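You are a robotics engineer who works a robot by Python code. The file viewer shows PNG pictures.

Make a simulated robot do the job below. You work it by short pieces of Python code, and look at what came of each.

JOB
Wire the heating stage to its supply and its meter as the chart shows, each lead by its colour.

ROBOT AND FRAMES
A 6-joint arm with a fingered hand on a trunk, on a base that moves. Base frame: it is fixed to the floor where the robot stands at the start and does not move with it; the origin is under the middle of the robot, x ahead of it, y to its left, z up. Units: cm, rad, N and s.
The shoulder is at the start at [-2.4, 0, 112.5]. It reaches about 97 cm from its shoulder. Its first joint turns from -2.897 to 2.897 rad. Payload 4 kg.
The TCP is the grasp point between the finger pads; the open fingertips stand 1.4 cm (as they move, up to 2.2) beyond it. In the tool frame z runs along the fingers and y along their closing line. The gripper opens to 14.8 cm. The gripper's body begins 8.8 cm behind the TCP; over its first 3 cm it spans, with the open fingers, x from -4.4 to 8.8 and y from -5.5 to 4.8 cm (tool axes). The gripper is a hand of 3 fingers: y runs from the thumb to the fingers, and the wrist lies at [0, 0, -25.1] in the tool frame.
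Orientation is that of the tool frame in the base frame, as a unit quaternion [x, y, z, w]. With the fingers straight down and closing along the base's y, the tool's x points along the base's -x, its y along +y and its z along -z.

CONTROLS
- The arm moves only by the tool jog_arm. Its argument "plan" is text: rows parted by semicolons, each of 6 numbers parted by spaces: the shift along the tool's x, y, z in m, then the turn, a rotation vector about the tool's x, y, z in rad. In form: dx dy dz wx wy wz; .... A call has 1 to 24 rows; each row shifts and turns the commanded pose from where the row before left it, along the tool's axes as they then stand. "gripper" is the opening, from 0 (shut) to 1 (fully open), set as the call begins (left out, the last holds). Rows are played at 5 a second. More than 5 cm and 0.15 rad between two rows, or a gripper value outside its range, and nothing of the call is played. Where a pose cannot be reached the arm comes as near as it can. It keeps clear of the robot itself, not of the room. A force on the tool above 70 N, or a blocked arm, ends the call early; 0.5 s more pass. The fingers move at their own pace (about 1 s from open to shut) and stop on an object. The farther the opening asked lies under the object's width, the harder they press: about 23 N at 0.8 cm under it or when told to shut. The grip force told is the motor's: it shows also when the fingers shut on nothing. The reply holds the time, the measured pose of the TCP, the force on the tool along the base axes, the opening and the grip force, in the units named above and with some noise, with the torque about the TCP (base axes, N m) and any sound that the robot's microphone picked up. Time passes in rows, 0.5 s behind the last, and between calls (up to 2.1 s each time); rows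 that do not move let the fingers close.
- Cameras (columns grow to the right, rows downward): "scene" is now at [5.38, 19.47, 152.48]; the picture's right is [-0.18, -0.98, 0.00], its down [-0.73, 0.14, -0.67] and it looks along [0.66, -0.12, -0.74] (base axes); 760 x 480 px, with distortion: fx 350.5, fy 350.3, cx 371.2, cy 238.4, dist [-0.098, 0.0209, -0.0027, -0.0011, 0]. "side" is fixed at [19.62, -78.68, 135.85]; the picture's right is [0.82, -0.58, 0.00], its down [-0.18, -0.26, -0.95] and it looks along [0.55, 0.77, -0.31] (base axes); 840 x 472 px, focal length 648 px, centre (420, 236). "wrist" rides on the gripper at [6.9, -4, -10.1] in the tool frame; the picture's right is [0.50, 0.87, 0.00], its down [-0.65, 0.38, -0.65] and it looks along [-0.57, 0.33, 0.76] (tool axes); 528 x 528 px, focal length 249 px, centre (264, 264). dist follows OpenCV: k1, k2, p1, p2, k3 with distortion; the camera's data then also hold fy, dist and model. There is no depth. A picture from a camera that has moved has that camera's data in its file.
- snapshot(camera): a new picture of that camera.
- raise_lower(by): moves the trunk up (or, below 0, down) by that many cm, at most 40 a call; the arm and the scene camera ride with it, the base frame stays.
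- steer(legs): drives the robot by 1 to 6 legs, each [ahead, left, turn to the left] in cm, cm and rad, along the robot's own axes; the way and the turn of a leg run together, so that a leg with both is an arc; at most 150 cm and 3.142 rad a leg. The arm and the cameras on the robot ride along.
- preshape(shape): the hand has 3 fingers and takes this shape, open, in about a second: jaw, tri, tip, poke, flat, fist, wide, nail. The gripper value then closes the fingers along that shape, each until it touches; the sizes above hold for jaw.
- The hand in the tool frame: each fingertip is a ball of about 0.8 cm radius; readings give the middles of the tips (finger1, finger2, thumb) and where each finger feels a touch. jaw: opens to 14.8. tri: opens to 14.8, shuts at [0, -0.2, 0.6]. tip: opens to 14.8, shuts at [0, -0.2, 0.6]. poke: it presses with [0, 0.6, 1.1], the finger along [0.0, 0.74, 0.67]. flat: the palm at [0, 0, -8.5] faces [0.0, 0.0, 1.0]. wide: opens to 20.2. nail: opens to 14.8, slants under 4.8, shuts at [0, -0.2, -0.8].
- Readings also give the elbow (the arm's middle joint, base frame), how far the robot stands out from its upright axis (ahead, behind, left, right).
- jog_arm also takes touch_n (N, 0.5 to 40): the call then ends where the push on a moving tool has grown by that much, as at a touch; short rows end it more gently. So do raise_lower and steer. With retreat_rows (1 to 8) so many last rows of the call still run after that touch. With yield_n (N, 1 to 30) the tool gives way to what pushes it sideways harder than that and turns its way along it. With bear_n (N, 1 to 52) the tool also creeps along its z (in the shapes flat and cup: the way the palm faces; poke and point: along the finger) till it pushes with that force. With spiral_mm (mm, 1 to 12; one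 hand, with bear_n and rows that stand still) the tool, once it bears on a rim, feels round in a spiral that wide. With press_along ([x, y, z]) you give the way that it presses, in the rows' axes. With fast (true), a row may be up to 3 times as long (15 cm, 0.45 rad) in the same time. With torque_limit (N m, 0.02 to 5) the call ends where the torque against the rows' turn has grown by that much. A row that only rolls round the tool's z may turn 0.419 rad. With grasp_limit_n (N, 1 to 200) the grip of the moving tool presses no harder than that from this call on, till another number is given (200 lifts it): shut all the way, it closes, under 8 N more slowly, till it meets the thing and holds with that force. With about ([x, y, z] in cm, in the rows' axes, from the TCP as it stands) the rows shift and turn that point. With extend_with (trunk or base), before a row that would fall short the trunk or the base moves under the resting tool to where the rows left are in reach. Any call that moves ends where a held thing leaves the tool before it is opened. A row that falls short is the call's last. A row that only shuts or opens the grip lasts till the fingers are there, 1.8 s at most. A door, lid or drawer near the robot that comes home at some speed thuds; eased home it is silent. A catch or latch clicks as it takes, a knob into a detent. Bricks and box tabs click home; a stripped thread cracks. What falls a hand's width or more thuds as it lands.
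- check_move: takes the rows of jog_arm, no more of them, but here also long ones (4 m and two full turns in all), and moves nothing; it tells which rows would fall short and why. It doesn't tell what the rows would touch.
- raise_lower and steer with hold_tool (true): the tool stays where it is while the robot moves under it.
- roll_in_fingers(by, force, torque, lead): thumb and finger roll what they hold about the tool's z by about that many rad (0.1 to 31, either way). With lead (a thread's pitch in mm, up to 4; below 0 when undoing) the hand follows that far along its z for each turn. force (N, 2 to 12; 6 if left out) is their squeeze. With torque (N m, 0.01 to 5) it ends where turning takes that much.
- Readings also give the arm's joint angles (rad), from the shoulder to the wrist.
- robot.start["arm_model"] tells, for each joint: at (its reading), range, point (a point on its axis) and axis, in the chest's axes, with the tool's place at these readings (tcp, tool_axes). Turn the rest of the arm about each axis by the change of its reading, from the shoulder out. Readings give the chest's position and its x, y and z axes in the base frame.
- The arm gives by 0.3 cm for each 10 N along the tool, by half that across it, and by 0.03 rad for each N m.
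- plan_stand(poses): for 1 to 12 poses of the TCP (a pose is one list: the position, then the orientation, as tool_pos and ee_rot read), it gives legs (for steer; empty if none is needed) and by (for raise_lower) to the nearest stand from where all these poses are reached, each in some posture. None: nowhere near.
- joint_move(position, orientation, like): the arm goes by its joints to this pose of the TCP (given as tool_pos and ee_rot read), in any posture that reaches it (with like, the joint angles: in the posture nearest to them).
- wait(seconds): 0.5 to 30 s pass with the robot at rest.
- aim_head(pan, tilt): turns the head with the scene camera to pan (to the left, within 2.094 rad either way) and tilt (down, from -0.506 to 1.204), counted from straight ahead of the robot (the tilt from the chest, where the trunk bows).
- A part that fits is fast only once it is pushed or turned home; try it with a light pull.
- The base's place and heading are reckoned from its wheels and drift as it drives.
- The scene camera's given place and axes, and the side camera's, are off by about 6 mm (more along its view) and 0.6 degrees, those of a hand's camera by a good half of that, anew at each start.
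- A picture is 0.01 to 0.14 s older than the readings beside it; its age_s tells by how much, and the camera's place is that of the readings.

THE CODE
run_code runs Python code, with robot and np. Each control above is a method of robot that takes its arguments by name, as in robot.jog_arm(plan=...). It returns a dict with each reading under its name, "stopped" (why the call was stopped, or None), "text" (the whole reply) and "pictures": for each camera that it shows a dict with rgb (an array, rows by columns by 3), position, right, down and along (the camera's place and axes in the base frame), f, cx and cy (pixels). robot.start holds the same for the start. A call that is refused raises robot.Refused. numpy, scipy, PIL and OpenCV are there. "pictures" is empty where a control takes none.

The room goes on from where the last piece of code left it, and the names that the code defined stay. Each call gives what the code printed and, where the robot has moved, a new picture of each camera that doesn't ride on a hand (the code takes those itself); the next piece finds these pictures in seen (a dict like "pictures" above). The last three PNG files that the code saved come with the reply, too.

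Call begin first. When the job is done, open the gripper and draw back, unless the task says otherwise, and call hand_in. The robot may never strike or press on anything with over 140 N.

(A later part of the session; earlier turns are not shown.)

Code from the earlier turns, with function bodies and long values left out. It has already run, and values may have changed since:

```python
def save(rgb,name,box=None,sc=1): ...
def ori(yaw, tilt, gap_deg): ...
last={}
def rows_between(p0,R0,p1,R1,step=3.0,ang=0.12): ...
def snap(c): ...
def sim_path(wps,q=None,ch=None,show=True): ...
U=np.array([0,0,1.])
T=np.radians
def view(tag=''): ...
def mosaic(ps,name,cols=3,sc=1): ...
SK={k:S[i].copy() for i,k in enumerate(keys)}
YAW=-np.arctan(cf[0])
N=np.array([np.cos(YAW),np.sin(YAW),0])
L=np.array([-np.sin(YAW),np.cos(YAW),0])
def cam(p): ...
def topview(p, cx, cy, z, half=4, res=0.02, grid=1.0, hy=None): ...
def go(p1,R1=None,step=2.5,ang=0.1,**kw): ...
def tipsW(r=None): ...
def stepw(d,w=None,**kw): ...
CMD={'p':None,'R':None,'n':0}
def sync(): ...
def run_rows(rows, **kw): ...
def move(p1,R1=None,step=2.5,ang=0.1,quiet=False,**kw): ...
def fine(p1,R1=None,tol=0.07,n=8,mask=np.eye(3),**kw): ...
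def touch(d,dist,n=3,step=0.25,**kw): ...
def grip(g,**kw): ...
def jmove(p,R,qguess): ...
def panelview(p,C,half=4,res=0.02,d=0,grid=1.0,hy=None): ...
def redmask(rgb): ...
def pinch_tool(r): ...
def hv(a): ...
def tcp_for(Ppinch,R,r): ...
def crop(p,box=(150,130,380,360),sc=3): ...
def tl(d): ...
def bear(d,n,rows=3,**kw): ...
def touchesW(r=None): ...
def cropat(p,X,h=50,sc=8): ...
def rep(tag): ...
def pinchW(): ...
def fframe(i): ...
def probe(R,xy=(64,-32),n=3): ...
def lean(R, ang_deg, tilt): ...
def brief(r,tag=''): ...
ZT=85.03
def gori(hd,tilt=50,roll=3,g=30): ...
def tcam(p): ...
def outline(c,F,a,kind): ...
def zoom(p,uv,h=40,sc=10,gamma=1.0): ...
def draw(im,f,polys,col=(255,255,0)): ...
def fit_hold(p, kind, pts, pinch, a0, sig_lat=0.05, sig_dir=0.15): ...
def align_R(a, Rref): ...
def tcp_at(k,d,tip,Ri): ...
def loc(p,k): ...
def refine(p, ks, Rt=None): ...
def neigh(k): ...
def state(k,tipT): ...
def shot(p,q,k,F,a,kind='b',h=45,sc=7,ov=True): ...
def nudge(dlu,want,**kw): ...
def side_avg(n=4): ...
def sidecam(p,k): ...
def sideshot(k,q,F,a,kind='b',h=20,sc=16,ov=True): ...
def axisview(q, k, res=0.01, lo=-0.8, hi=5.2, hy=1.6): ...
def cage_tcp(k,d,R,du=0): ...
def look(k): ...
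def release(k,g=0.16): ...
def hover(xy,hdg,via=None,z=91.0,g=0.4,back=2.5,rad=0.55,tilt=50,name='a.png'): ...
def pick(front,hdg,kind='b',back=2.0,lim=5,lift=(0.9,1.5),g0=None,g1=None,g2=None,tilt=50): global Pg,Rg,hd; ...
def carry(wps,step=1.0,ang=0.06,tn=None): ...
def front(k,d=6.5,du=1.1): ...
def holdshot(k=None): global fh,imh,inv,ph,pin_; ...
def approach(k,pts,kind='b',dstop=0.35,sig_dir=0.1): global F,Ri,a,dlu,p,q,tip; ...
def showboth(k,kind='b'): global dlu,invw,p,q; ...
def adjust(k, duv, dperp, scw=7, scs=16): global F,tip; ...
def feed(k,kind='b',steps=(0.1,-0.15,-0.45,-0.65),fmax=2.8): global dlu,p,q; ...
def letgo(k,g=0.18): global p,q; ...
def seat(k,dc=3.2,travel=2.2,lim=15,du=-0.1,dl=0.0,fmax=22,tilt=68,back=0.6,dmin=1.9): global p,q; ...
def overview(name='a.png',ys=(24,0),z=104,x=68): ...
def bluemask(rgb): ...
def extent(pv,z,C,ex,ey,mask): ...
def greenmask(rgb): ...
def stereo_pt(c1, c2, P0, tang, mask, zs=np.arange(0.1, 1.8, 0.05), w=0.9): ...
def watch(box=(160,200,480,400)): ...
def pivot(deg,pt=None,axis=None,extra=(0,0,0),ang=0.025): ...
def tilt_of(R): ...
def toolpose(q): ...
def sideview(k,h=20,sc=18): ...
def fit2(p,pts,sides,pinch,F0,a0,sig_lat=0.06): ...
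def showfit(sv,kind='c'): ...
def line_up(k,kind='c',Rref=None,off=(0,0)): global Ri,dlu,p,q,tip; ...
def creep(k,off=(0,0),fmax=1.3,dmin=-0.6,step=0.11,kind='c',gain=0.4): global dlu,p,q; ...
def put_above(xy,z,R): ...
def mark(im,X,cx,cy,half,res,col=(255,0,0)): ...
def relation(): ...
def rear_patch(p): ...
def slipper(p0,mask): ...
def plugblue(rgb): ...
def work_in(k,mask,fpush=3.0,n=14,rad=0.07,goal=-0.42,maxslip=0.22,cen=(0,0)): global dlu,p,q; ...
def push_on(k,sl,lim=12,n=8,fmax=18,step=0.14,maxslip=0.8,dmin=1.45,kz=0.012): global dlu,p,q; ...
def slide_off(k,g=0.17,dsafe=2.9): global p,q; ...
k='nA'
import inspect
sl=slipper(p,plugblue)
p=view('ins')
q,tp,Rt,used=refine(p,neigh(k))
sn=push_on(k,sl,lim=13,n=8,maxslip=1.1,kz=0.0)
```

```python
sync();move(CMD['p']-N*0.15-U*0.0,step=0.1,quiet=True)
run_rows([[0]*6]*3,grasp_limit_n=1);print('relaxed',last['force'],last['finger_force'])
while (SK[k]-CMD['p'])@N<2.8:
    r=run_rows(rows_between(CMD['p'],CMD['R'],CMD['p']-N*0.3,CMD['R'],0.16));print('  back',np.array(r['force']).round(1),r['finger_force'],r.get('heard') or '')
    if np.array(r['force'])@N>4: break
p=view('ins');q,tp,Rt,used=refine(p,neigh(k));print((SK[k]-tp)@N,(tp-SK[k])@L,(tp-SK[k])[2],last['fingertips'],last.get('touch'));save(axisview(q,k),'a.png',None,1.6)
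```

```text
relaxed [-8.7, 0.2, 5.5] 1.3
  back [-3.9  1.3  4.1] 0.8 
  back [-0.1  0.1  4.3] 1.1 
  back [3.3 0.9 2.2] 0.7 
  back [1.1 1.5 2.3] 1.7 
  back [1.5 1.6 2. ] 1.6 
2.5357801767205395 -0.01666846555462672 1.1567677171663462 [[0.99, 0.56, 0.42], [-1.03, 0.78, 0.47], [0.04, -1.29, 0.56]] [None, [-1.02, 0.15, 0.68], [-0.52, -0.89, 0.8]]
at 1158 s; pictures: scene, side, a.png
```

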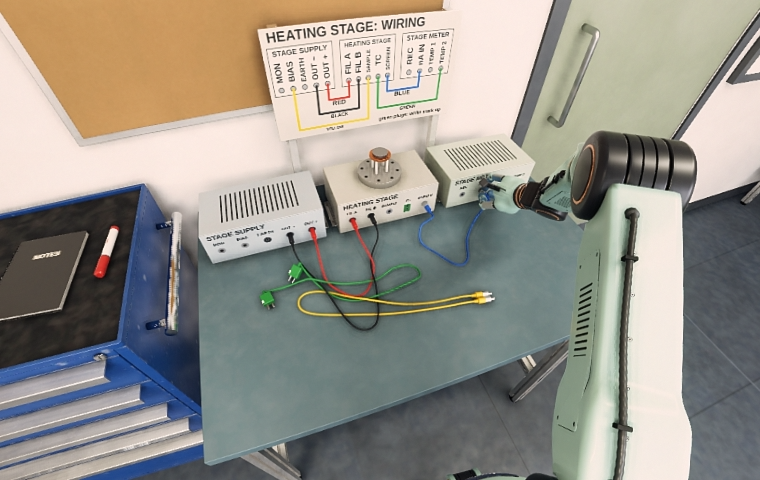

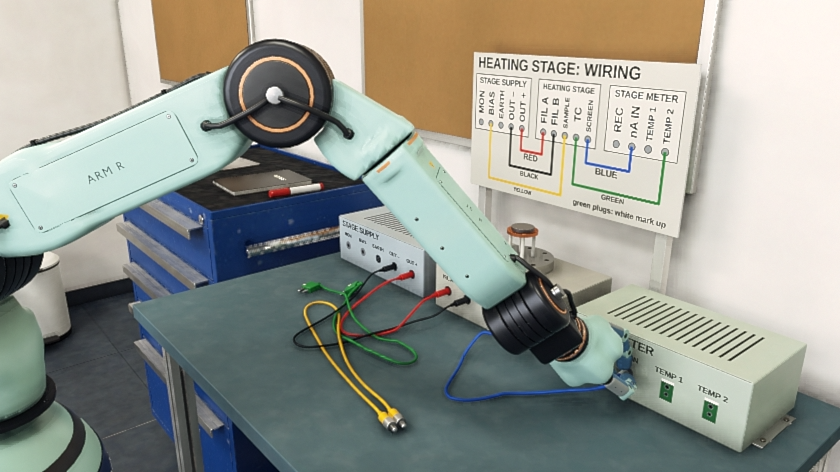

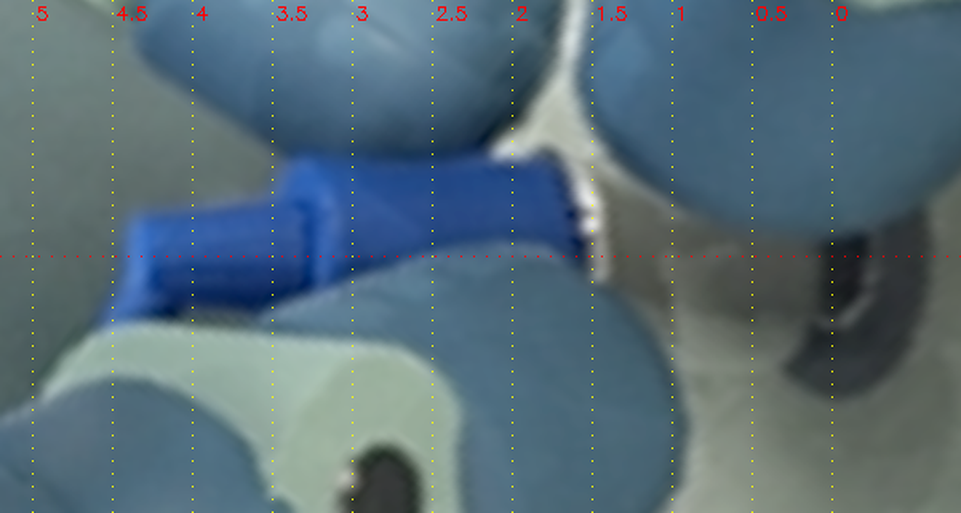

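```python
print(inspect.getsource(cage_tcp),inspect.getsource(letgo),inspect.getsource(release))
grip(0.17,grasp_limit_n=200);sync()
p,q=look(k);save(axisview(q,k),'a.png',None,1.6)
Rc=ori(YAW,T(68),30);Pc=cage_tcp(k,3.3,Rc,-0.1);print(Pc,CMD['p'],(SK[k]-Pc)@N,(Pc-SK[k])[2])
```

```text
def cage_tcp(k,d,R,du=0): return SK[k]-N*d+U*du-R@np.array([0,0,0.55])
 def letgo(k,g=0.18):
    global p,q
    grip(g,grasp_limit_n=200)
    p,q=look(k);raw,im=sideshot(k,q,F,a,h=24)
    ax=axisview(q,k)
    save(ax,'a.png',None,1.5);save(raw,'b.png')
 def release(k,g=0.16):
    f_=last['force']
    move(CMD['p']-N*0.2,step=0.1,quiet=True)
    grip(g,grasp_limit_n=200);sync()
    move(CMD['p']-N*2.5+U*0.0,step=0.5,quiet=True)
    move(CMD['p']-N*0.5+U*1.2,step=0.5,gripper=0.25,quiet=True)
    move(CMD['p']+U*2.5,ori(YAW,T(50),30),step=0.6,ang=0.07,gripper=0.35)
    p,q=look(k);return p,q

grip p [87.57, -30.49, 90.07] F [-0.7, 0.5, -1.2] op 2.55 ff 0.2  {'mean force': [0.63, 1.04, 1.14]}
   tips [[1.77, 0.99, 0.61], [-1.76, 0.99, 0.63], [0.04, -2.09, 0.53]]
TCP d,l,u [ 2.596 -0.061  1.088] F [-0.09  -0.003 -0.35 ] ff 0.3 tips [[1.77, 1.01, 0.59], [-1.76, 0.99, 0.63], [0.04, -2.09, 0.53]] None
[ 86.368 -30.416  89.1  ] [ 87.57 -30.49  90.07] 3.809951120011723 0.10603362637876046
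at 1160 s; pictures: scene, side, a.png
```

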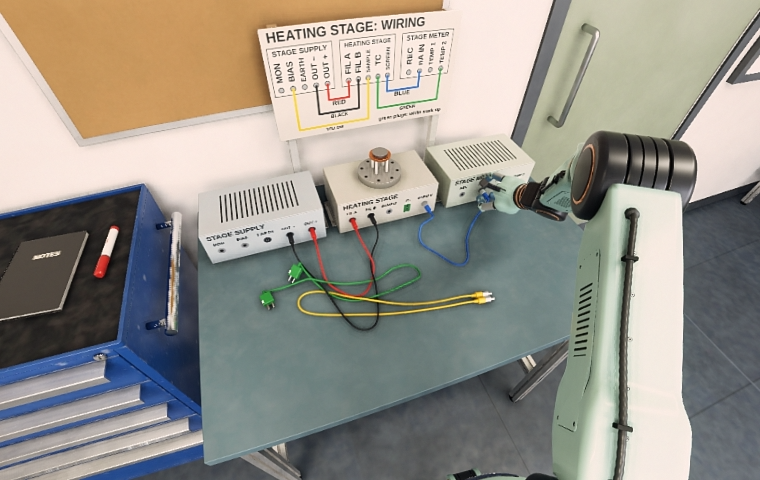

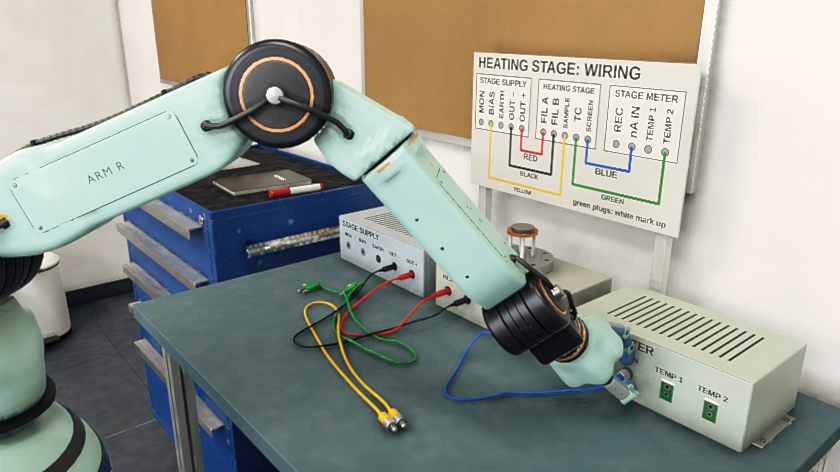

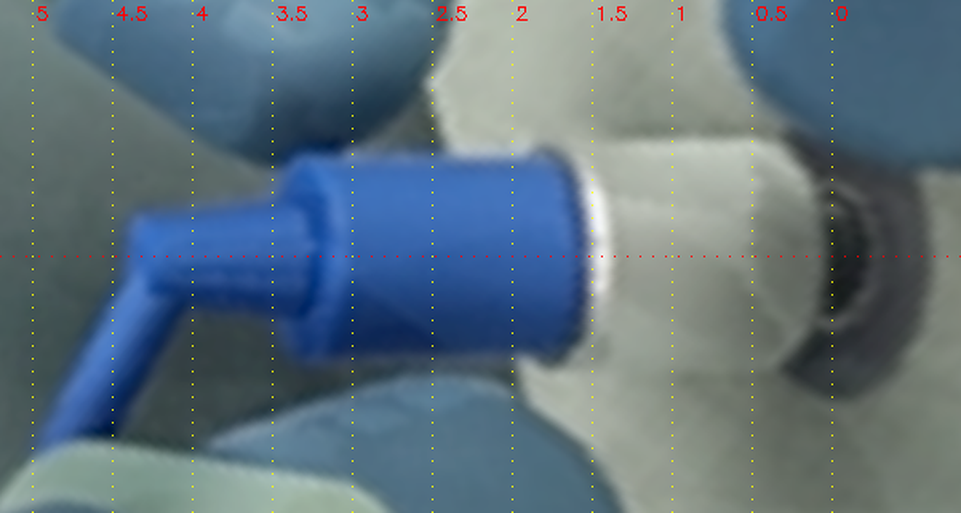

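```python
grip(0.2);sync()
print(seat(k,dc=3.5,travel=1.8,lim=15,du=-0.05,back=0.9))
```

```text
grip p [87.58, -30.49, 90.07] F [0.5, -0.7, -0.1] op 2.92 ff 0.0  {'mean force': [-0.11, 0.05, -0.2]}
   tips [[1.97, 1.11, 0.59], [-2.05, 1.15, 0.56], [0.06, -2.32, 0.67]]
  -> [ 86.169 -30.431  89.15 ] q [ 0.602  0.98   1.526 -0.919 -0.863  1.547] min|j6| 0.61 margin 1.04 jump 0.12 e 0.0000
['REC', 'T1', 'T2'] [-0.044  0.133  0.037] [0.29, -0.1, 0.06]
grip p [86.16, -30.43, 89.12] F [-2.1, -0.5, 1.1] op 0.49 ff 5.8  {'mean force': [-0.65, -0.06, 0.07], 'touch': [[0.62, 0.36, 0.83], [-0.49, 0.34, 0.77], [0.0, -0.48, 0.91]]}
   tips [[1.09, 0.63, 0.55], [-1.02, 0.5, 0.61], [-0.05, -0.99, 0.6]]
TCP d,l,u [4.052 0.077 0.2  ] F [-1.787 -0.699 -0.19 ] ff 4.5 tips [[1.09, 0.63, 0.55], [-1.02, 0.5, 0.61], [-0.05, -0.99, 0.6]] [[0.6, 0.42, 0.83], [-0.59, 0.38, 0.77], [0.03, -0.49, 0.97]]
  push 0.3 F [-7.1, 0.2, 1.1] d 3.97 None None
  push 0.6 F [-8.9, -0.8, 0.5] d 3.98 None None
  push 0.9 F [-13.7, 0.2, 1.4] d 3.71 None None
  push 1.2 F [-12.9, -1.1, 0.9] d 3.54 snap None
TCP d,l,u [3.537 0.045 0.146] F [-13.94    0.792   0.53 ] ff 5.0 tips [[1.02, 0.5, 0.52], [-1.02, 0.5, 0.61], [-0.05, -0.99, 0.6]] [[0.64, 0.41, 0.76], [-0.49, 0.39, 0.97], [0.13, -0.56, 0.91]]
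grip p [86.55, -30.54, 89.19] F [0.5, -0.1, 1.1] op 2.94 ff 0.0  {'mean force': [-0.28, 0.15, 0.12]}
   tips [[1.94, 1.02, 0.46], [-1.89, 1.07, 0.5], [0.05, -2.24, 0.61]]
err 0.09/0.007 p [84.0, -30.66, 92.73] F [0.1, 0.3, 0.2] op 5.26 ff 0.1  
TCP d,l,u [6.228 0.059 3.696] F [-0.237 -0.213  0.16 ] ff 0.0 tips [[2.96, 1.72, 0.64], [-2.95, 1.61, 0.54], [0.0, -3.33, 0.57]] None
True
at 1176 s; pictures: scene, side, a.png
```

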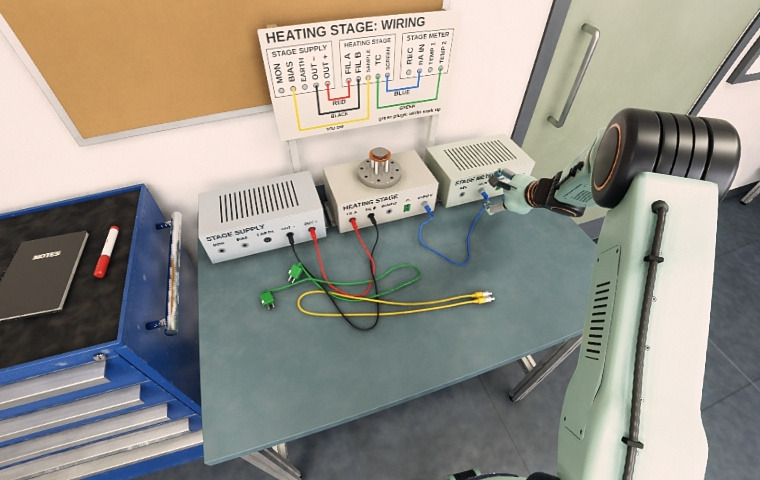

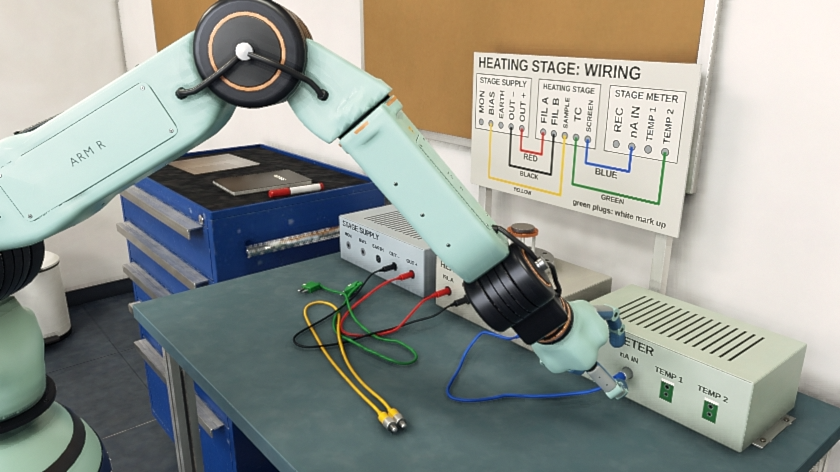

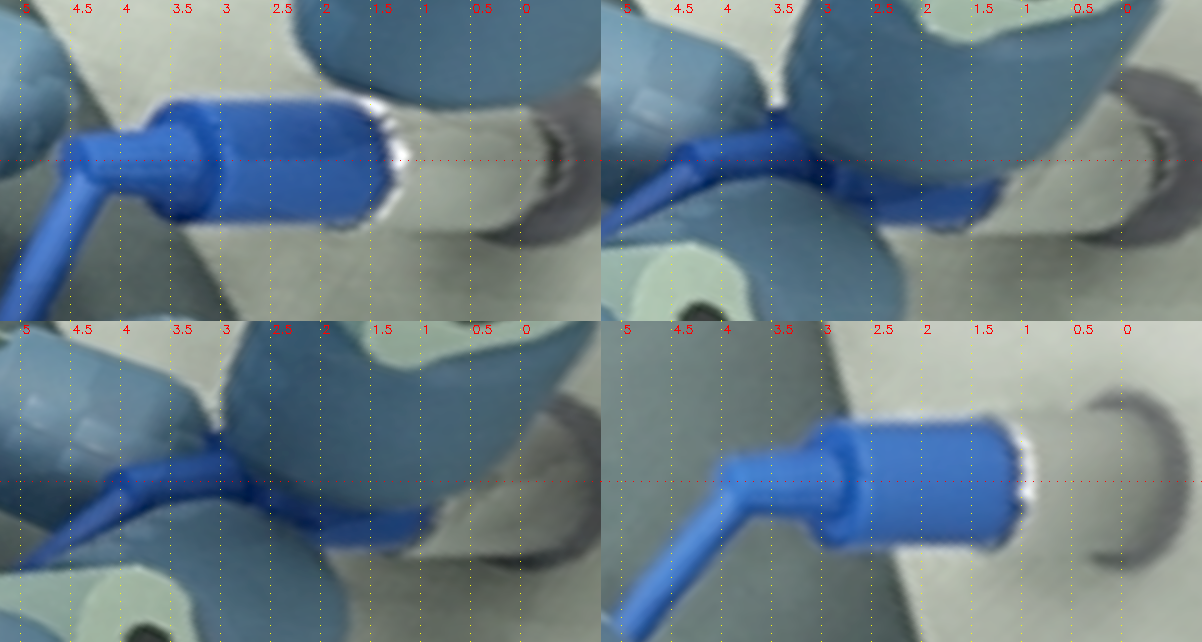

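```python
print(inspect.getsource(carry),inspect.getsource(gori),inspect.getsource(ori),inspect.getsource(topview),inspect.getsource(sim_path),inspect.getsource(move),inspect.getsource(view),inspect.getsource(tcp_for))
wps=[(np.array([78,-27,100.]),gori(T(-10),45,2)),(np.array([72,-5,102.]),gori(T(0),40,2)),(np.array([70,10,100.]),gori(T(10),35,2))]
ok,_=sim_path(wps);print(ok)
if ok:
    for P_,R_ in wps: move(P_,R_,gripper=0.8,quiet=True)
    p=view('ov');c=cam(p)
    save(topview(c,69,13,ZT+0.3,22,0.04),'a.png')
```

```text
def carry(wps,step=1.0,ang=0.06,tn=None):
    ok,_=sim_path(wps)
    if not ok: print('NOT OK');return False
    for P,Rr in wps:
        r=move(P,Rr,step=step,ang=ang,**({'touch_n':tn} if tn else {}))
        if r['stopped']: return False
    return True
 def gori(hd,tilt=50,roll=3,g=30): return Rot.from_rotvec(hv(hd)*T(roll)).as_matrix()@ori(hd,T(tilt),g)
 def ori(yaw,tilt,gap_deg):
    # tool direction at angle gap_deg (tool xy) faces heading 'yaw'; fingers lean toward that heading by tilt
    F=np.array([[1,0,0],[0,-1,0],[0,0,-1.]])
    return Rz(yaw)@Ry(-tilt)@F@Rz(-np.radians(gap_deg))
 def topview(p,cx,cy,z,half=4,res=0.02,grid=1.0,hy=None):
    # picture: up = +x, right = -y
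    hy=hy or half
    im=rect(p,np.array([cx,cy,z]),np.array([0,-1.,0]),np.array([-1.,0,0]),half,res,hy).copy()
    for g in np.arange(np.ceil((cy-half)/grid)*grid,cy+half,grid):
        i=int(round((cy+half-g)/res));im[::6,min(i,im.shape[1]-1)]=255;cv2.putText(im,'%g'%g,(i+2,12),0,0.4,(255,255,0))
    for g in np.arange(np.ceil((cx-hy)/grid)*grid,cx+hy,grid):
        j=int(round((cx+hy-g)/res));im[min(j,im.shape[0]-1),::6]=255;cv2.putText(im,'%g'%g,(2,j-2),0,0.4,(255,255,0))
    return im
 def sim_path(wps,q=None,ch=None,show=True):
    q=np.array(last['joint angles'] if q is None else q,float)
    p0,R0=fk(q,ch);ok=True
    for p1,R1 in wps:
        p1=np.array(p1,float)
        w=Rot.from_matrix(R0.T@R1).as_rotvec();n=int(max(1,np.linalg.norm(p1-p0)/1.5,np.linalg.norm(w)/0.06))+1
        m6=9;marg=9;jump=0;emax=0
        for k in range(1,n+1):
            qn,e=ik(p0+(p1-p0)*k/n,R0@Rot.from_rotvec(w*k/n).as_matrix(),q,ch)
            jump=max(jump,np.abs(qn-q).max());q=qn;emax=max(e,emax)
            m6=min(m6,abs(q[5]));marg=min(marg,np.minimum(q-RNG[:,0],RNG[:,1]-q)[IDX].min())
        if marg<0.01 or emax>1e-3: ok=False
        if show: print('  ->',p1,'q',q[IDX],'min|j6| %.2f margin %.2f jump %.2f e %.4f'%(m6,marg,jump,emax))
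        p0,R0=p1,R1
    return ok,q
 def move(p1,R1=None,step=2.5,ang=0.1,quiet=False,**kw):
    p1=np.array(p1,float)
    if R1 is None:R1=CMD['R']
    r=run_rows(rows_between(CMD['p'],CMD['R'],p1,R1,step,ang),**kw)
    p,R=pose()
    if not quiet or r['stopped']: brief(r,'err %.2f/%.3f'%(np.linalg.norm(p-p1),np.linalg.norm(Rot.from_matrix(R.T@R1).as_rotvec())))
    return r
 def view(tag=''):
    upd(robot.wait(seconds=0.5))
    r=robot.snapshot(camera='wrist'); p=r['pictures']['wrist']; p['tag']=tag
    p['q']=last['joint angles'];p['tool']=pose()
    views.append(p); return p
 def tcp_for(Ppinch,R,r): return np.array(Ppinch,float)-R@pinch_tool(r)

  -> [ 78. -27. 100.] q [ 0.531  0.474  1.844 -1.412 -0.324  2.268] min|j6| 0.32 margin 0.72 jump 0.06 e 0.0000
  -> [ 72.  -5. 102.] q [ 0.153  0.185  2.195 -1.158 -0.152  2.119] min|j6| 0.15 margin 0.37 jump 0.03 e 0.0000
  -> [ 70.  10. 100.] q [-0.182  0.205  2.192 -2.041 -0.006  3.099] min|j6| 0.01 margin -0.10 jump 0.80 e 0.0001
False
at 1176 s; pictures: none, as the robot has not moved
```

```python
wps=[(np.array([78,-27,100.]),gori(T(-10),48,2)),(np.array([72,-5,101.]),gori(T(0),48,2)),(np.array([71,9,98.]),gori(T(10),48,2))]
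ok,_=sim_path(wps);print(ok)
if ok:
    for P_,R_ in wps: move(P_,R_,gripper=1.0,quiet=True)
    p=view('ov');c=cam(p)
    save(topview(c,69,13,ZT+0.3,22,0.04,2),'a.png'); save(p['rgb'],'b.png',None,2)
```

```text
-> [ 78. -27. 100.] q [ 0.536  0.476  1.879 -1.177 -0.361  2.032] min|j6| 0.36 margin 0.69 jump 0.06 e 0.0000
  -> [ 72.  -5. 101.] q [ 0.159  0.218  2.296 -0.441 -0.368  1.398] min|j6| 0.36 margin 0.27 jump 0.05 e 0.0000
  -> [71.  9. 98.] q [-0.149  0.286  2.327 -0.07  -0.441  1.104] min|j6| 0.38 margin 0.23 jump 0.04 e 0.0000
True
at 1182 s; pictures: scene, side, a.png, b.png
```

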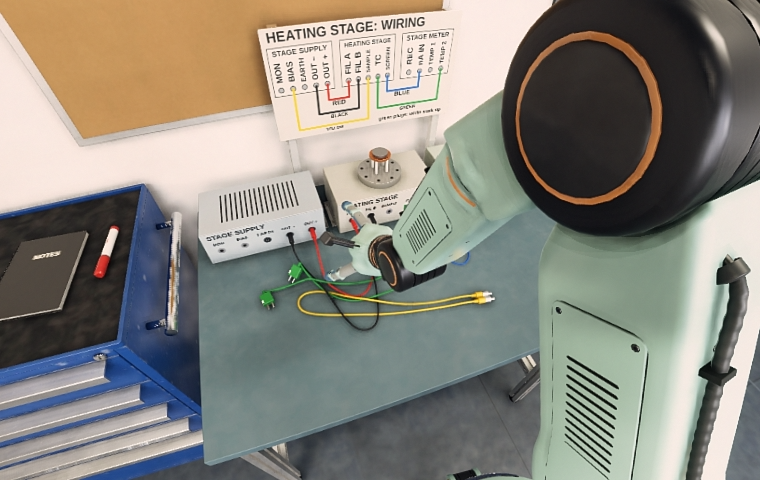

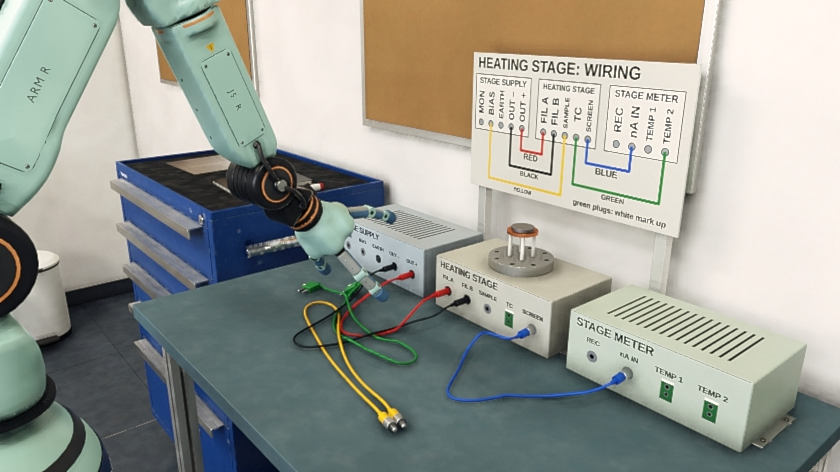

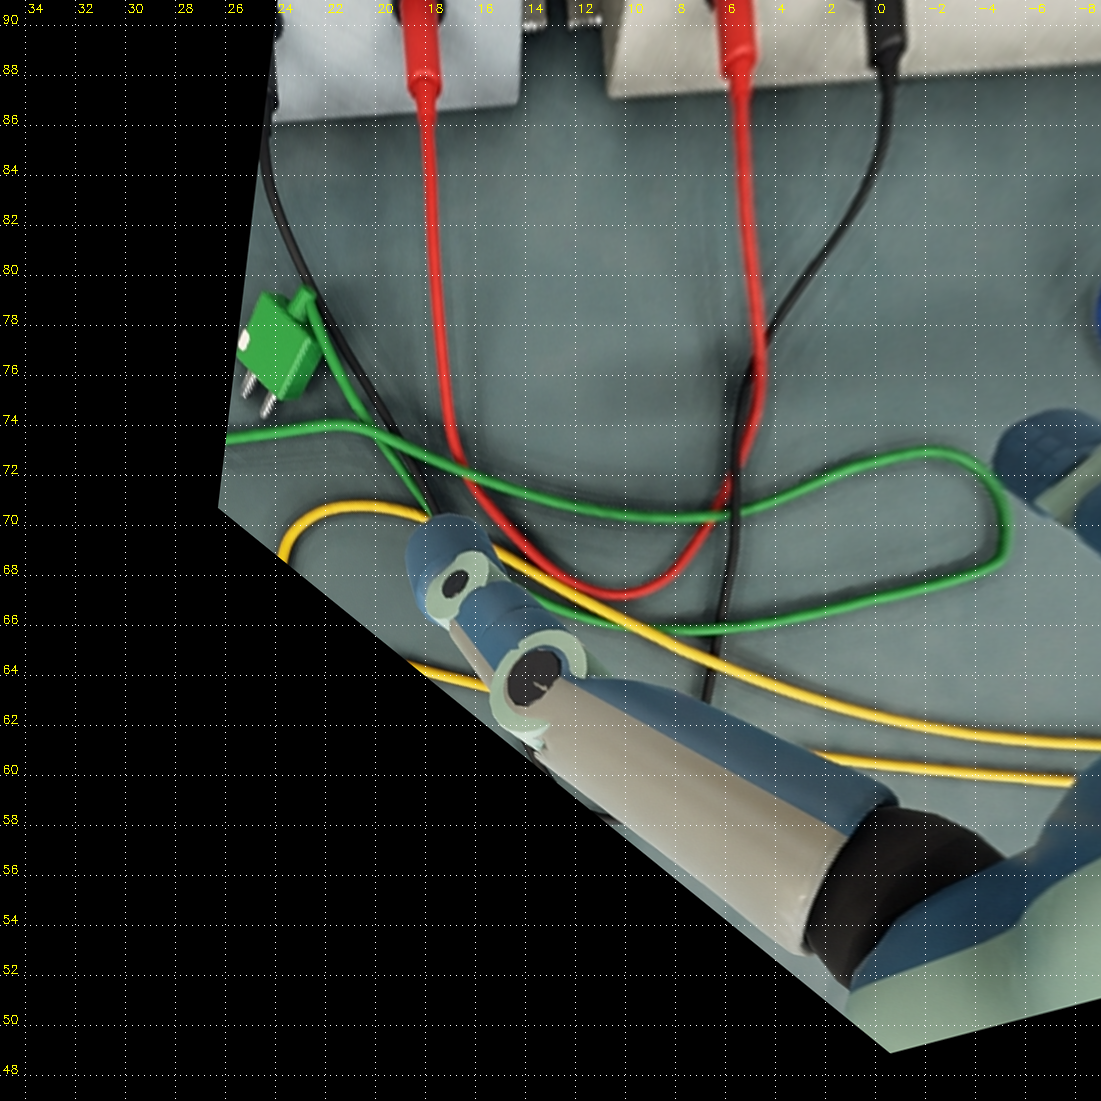

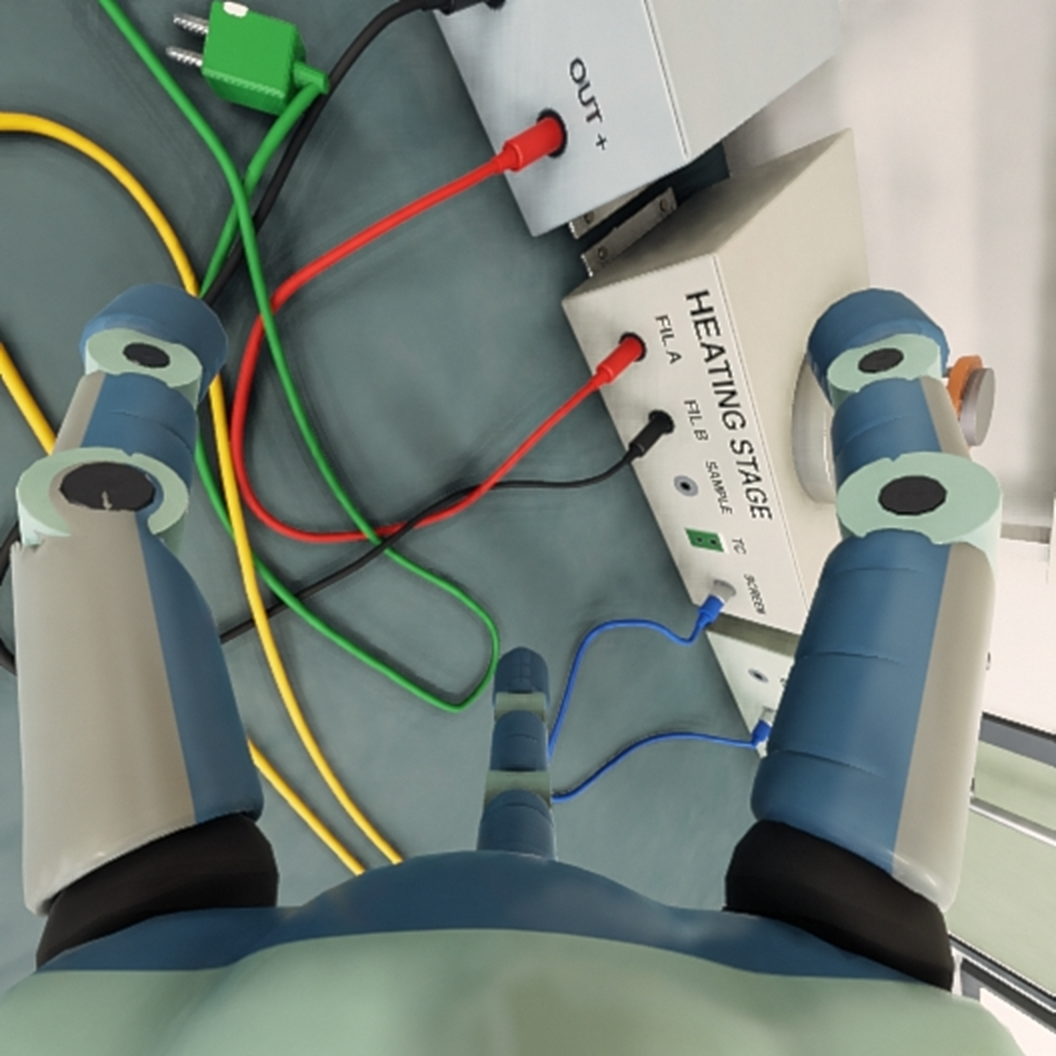

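```python
c0=c
wps=[(np.array([72,17,95.]),gori(T(25),48,2))]
ok,_=sim_path(wps);print(ok)
if ok:
    for P_,R_ in wps: move(P_,R_,gripper=0.75,quiet=True)
    p=view('ov');c1=cam(p)
    save(topview(c1,71,19,ZT+0.5,12,0.024,2),'a.png'); save(p['rgb'],'b.png',None,2)
```

```text
-> [72. 17. 95.] q [-0.226  0.413  2.226 -0.358 -0.473  1.229] min|j6| 0.45 margin 0.25 jump 0.05 e 0.0000
True
at 1183 s; pictures: scene, side, a.png, b.png
```

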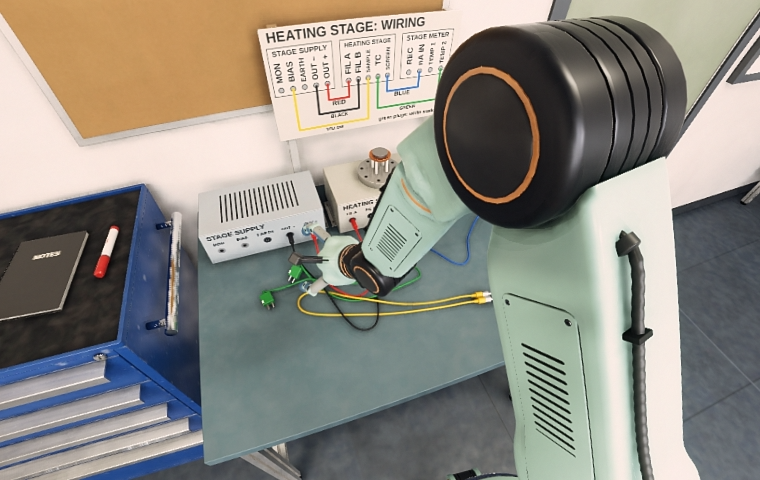

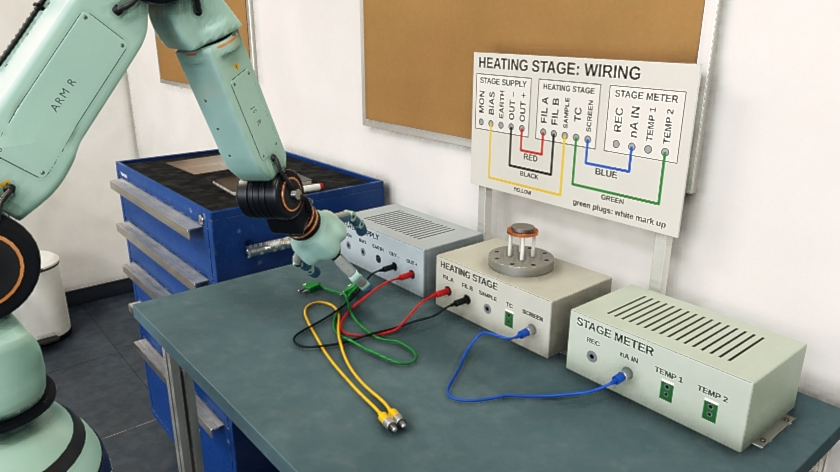

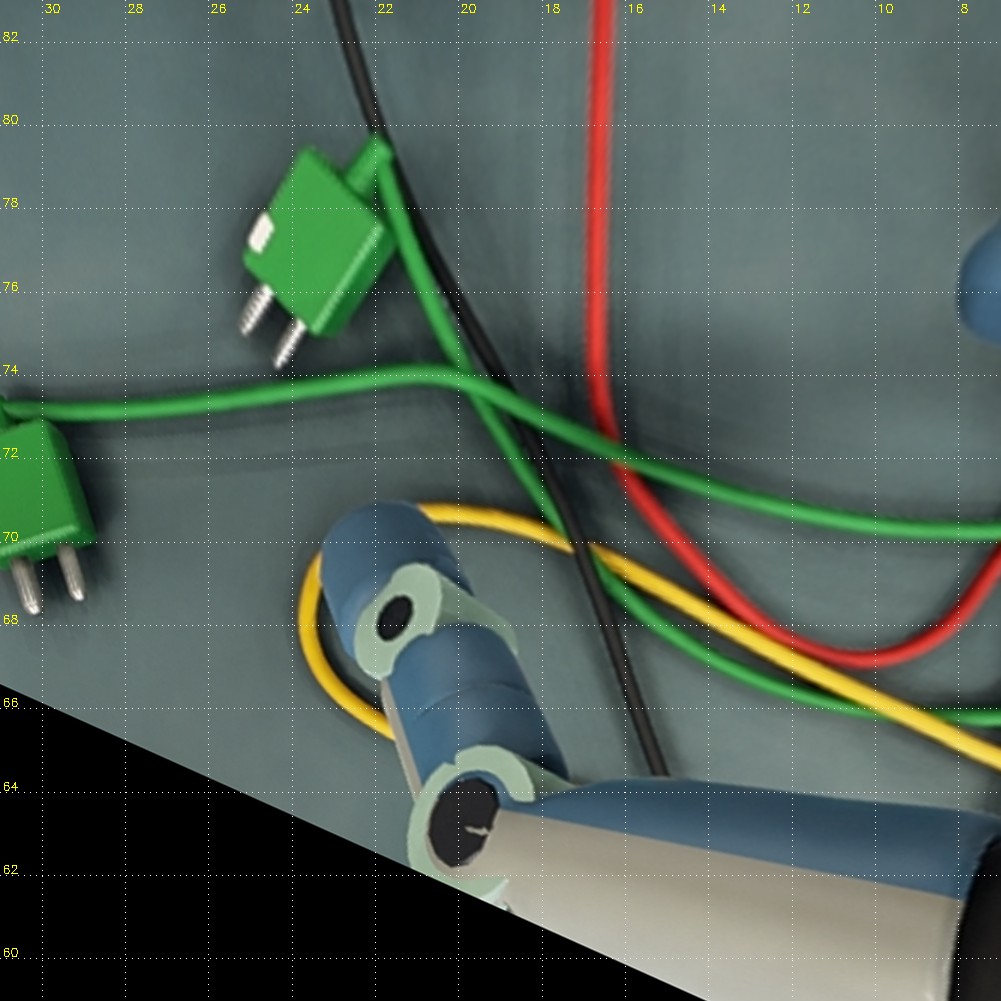

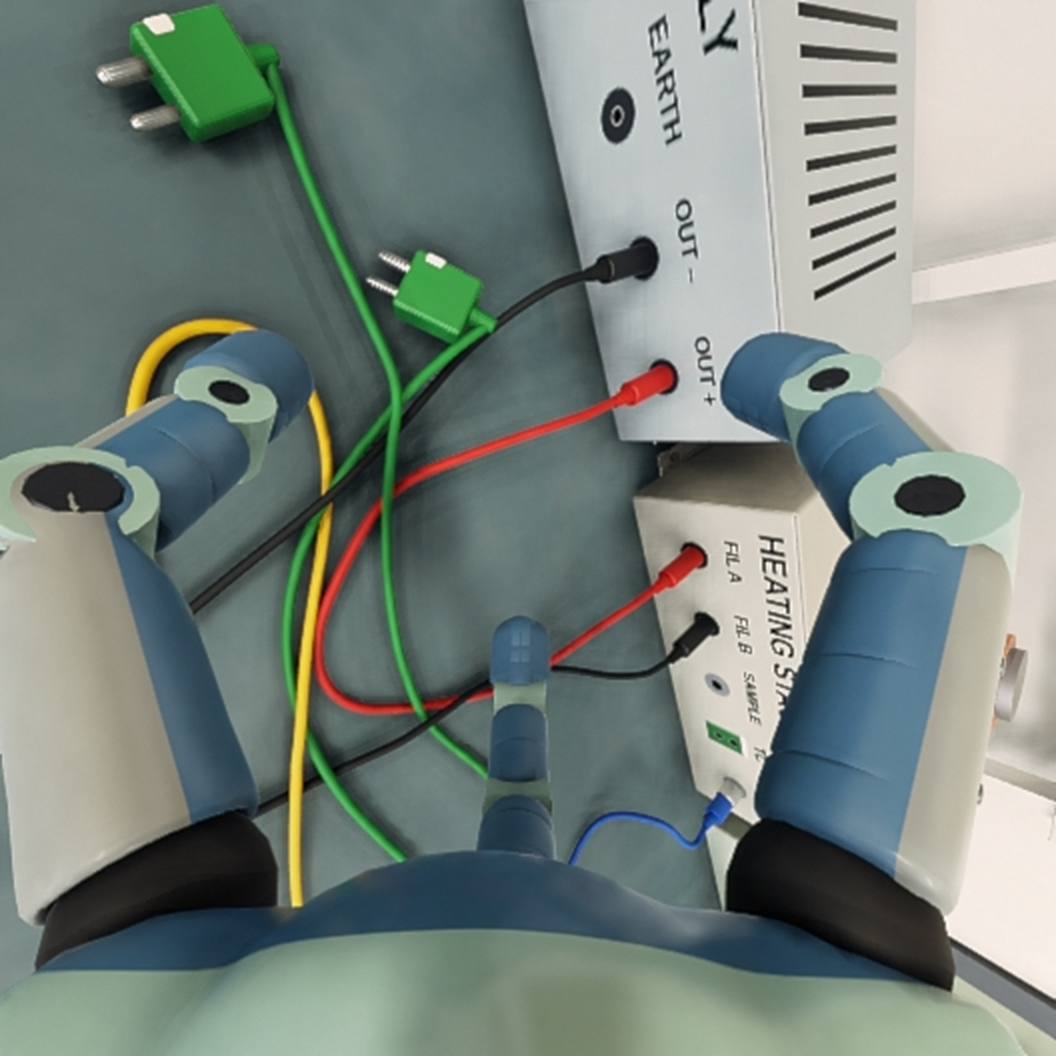

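```python
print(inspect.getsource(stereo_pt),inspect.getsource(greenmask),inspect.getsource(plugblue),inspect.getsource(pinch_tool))
def yellowmask(im):
    im=im.astype(float);return np.clip((np.minimum(im[...,0],im[...,1]*1.15)-im[...,2]-25)/50,0,1)
print(c0['position'],c1['position'])
sc_=seen['scene'] if 'scene' in seen else None
for xy,t in [((70.6,19),(0.2,1)),((70.7,20.3),(0,1)),((68.6,14.5),(0.55,1)),((67.3,12.3),(0.55,1)),((65.3,8.2),(0.5,1)),((63.9,5),(0.35,1))]:
    try: print(xy,stereo_pt(c0,c1,xy,t,yellowmask))
    except Exception as e: print(xy,'fail',e)
```

```text
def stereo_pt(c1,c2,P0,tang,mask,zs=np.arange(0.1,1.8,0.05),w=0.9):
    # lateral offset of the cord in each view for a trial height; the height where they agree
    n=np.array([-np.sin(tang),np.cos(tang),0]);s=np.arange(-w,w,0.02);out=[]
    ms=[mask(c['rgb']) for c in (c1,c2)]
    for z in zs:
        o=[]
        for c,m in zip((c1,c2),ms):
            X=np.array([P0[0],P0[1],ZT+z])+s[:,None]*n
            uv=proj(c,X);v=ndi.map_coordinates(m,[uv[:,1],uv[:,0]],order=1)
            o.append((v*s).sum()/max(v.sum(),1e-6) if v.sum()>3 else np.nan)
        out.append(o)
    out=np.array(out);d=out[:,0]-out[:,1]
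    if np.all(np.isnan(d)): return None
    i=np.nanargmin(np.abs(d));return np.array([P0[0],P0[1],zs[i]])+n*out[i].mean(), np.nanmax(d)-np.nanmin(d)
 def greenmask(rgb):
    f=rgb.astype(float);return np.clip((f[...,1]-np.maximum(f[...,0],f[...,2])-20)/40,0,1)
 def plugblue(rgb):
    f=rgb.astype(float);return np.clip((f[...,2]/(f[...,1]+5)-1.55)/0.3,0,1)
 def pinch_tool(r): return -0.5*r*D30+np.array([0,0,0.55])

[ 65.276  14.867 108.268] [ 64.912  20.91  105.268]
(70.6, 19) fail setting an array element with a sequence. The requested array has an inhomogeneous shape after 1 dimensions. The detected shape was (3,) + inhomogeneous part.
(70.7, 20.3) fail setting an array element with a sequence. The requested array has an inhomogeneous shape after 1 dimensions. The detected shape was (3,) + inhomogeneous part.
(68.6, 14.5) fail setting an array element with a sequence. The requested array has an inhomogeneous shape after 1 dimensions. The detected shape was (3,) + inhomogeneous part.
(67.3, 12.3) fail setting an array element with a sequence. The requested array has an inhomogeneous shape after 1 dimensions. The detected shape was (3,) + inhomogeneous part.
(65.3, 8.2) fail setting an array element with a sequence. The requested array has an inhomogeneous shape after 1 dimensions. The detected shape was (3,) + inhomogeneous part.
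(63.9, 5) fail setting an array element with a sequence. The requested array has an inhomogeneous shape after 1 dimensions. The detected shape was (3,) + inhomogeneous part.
at 1183 s; pictures: none, as the robot has not moved
```

```python
c=hover((61,-19),-85,via=[(np.array([70,5,98.]),gori(T(-10),50,2)),(np.array([66,-10,97.]),gori(T(-50),50,2))],z=92,back=2.5,rad=0.7,g=0.5)
```

```text
-> [70.  5. 98.] q [-0.233  0.288  2.367  0.593 -0.569  0.801] min|j6| 0.49 margin 0.20 jump 0.10 e 0.0000
  -> [ 66. -10.  97.] q [-0.123  0.336  2.317  1.285 -0.731  0.635] min|j6| 0.59 margin 0.19 jump 0.07 e 0.0000
  -> [ 60.782 -16.51   96.   ] q [-0.063  0.431  2.159  1.838 -0.925  0.581] min|j6| 0.75 margin 0.26 jump 0.06 e 0.0000
  -> [ 60.782 -16.51   92.   ] q [-0.063  0.532  2.151  1.768 -0.903  0.696] min|j6| 0.90 margin 0.41 jump 0.04 e 0.0000
 p [60.84, -16.5, 91.9] F [0.0, -0.7, 0.1] op 7.34 ff 0.1
at 1190 s; pictures: scene, side, a.png
```

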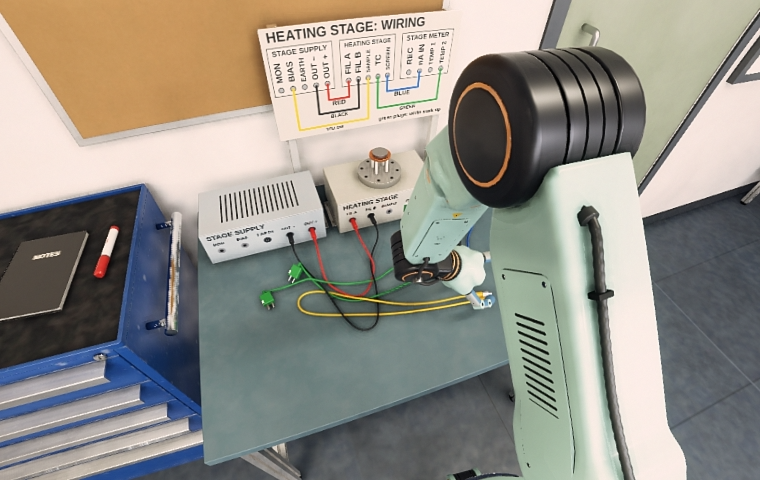

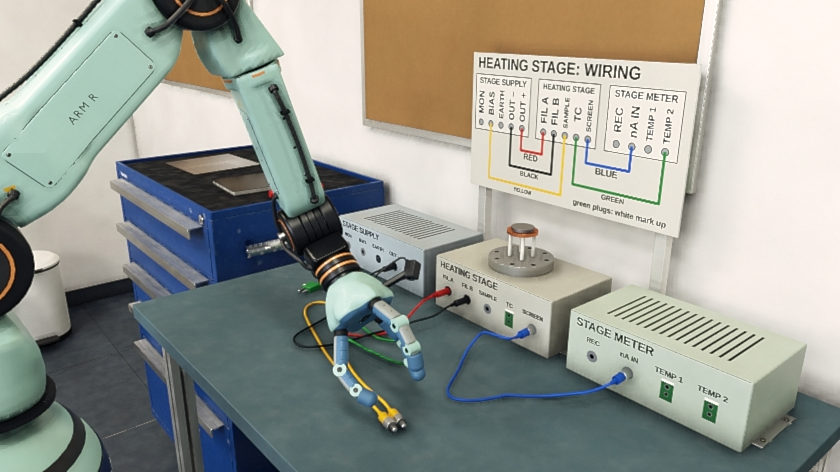

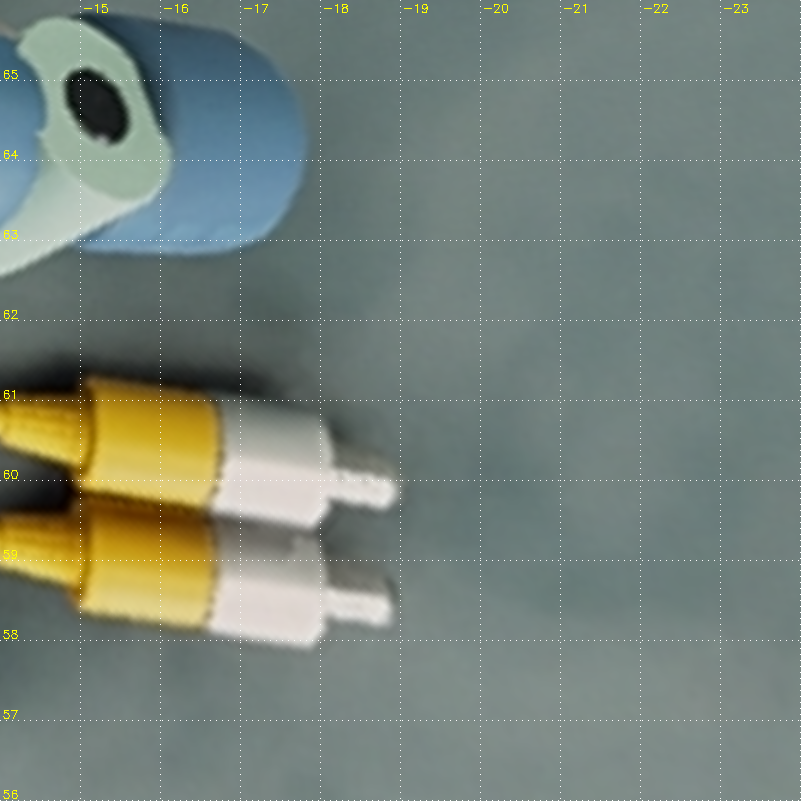

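```python
hd=T(-98);Rg=gori(hd,50,2)
Pk=np.array([61.38,-16.4,85.9]);Pg=tcp_for(Pk,Rg,2.0)
move(Pg+U*3,Rg,gripper=0.17,grasp_limit_n=200);print(tipsW())
move(Pg+U*1.6,Rg,step=0.7);print(tipsW())
ims=[crop(snap('wrist'),(160,140,360,340),3)]
move(Pg+U*0.2,Rg,step=0.2,touch_n=5);print(tipsW())
ims.append(crop(snap('wrist'),(160,140,360,340),3))
mosaic(ims,'a.png',2)
```

```text
err 0.21/0.005 p [61.42, -16.45, 89.95] F [0.6, 0.6, -0.1] op 2.85 ff 2.7  
[[ 61.185 -18.118  91.22 ]
 [ 59.828 -15.962  88.864]
 [ 63.273 -16.445  88.915]]
err 0.19/0.004 p [61.45, -16.74, 88.63] F [0.6, 0.0, 0.0] op 2.54 ff 0.0  
[[ 61.142 -18.45   89.707]
 [ 59.854 -16.256  87.404]
 [ 63.276 -16.824  87.509]]
err 0.67/0.003 p [61.31, -16.43, 87.86] F [-0.2, -0.8, 5.7] op 2.58 ff 0.2 STOP:stopped in row 8: the force on the tool changed by as much as was asked {'touch': [None, [-2.56, 1.17, 0.56], None]}
[[ 61.037 -18.252  89.079]
 [ 59.671 -16.061  86.891]
 [ 63.18  -16.51   86.772]]
at 1194 s; pictures: scene, side, a.png
```

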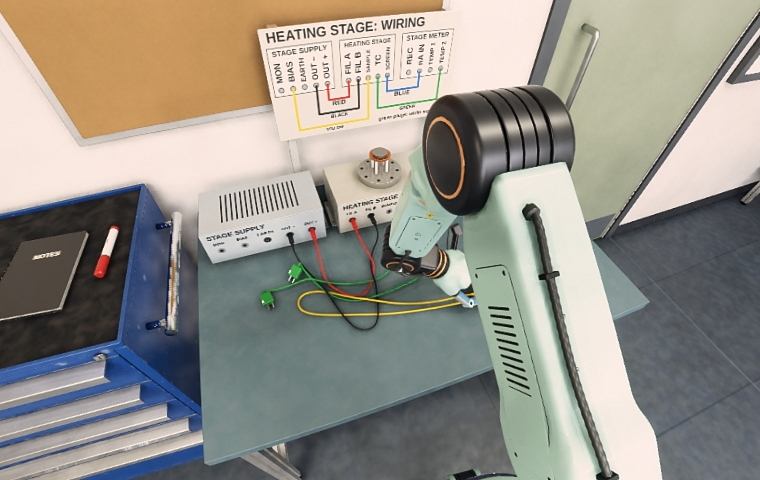

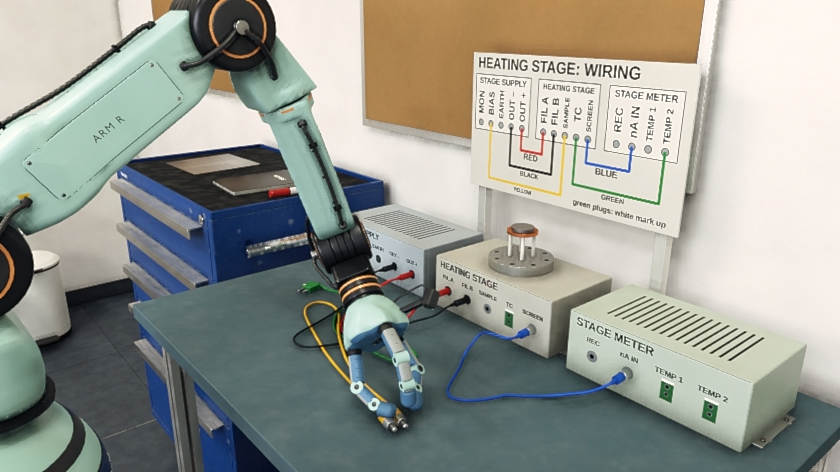

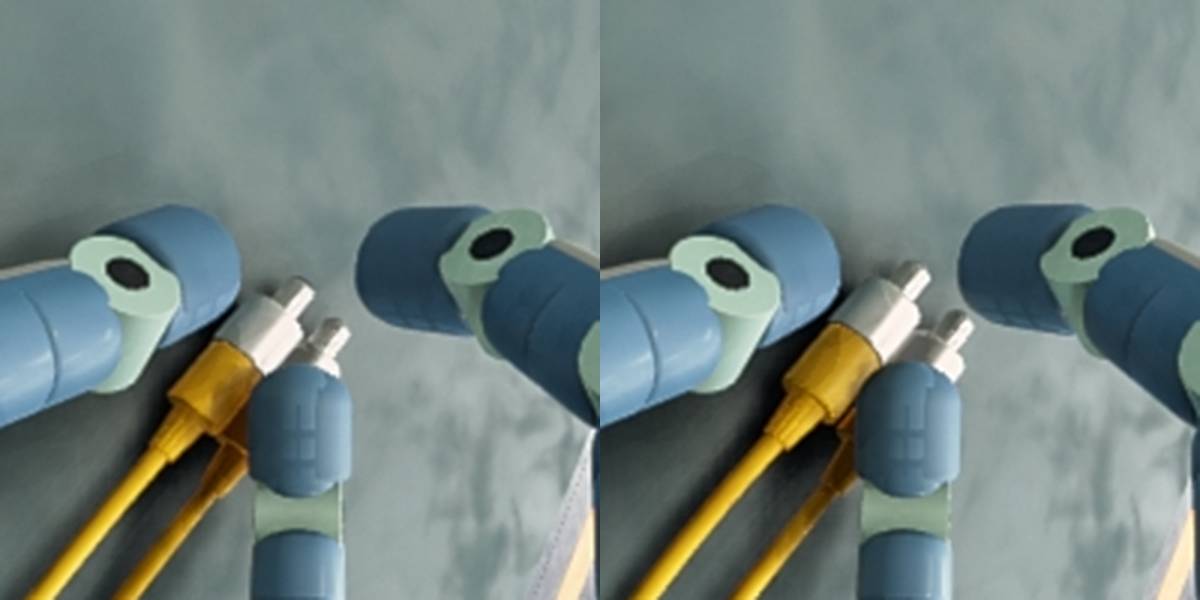

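```python
sync()
d_=hv(hd)*2.0+np.array([0.5,0,0])
rows=rows_between(CMD['p'],CMD['R'],CMD['p']+d_,CMD['R'],0.15)
run_rows(rows,bear_n=4,press_along=tl(-U));rep('drag');print(tipsW())
ims=[crop(snap('wrist'),(160,140,360,340),3)]
mosaic(ims,'a.png',1)
```

```text
drag z 88.25 op 2.54 ff 0.1 F [-0.18, 0.54, 1.31] 
    tips [[1.85, 1.03, 0.63], [-1.77, 1.04, 0.61], [0.04, -2.08, 0.6]] 
    touch [None, [-3.76, 1.58, -0.32], None] 
    W [None, [58.61, -16.18, 86.47], None] tipz [89.463 87.025 87.155]
[[ 61.275 -20.258  89.463]
 [ 59.824 -18.01   87.025]
 [ 63.397 -18.493  87.155]]
at 1198 s; pictures: scene, side, a.png
```

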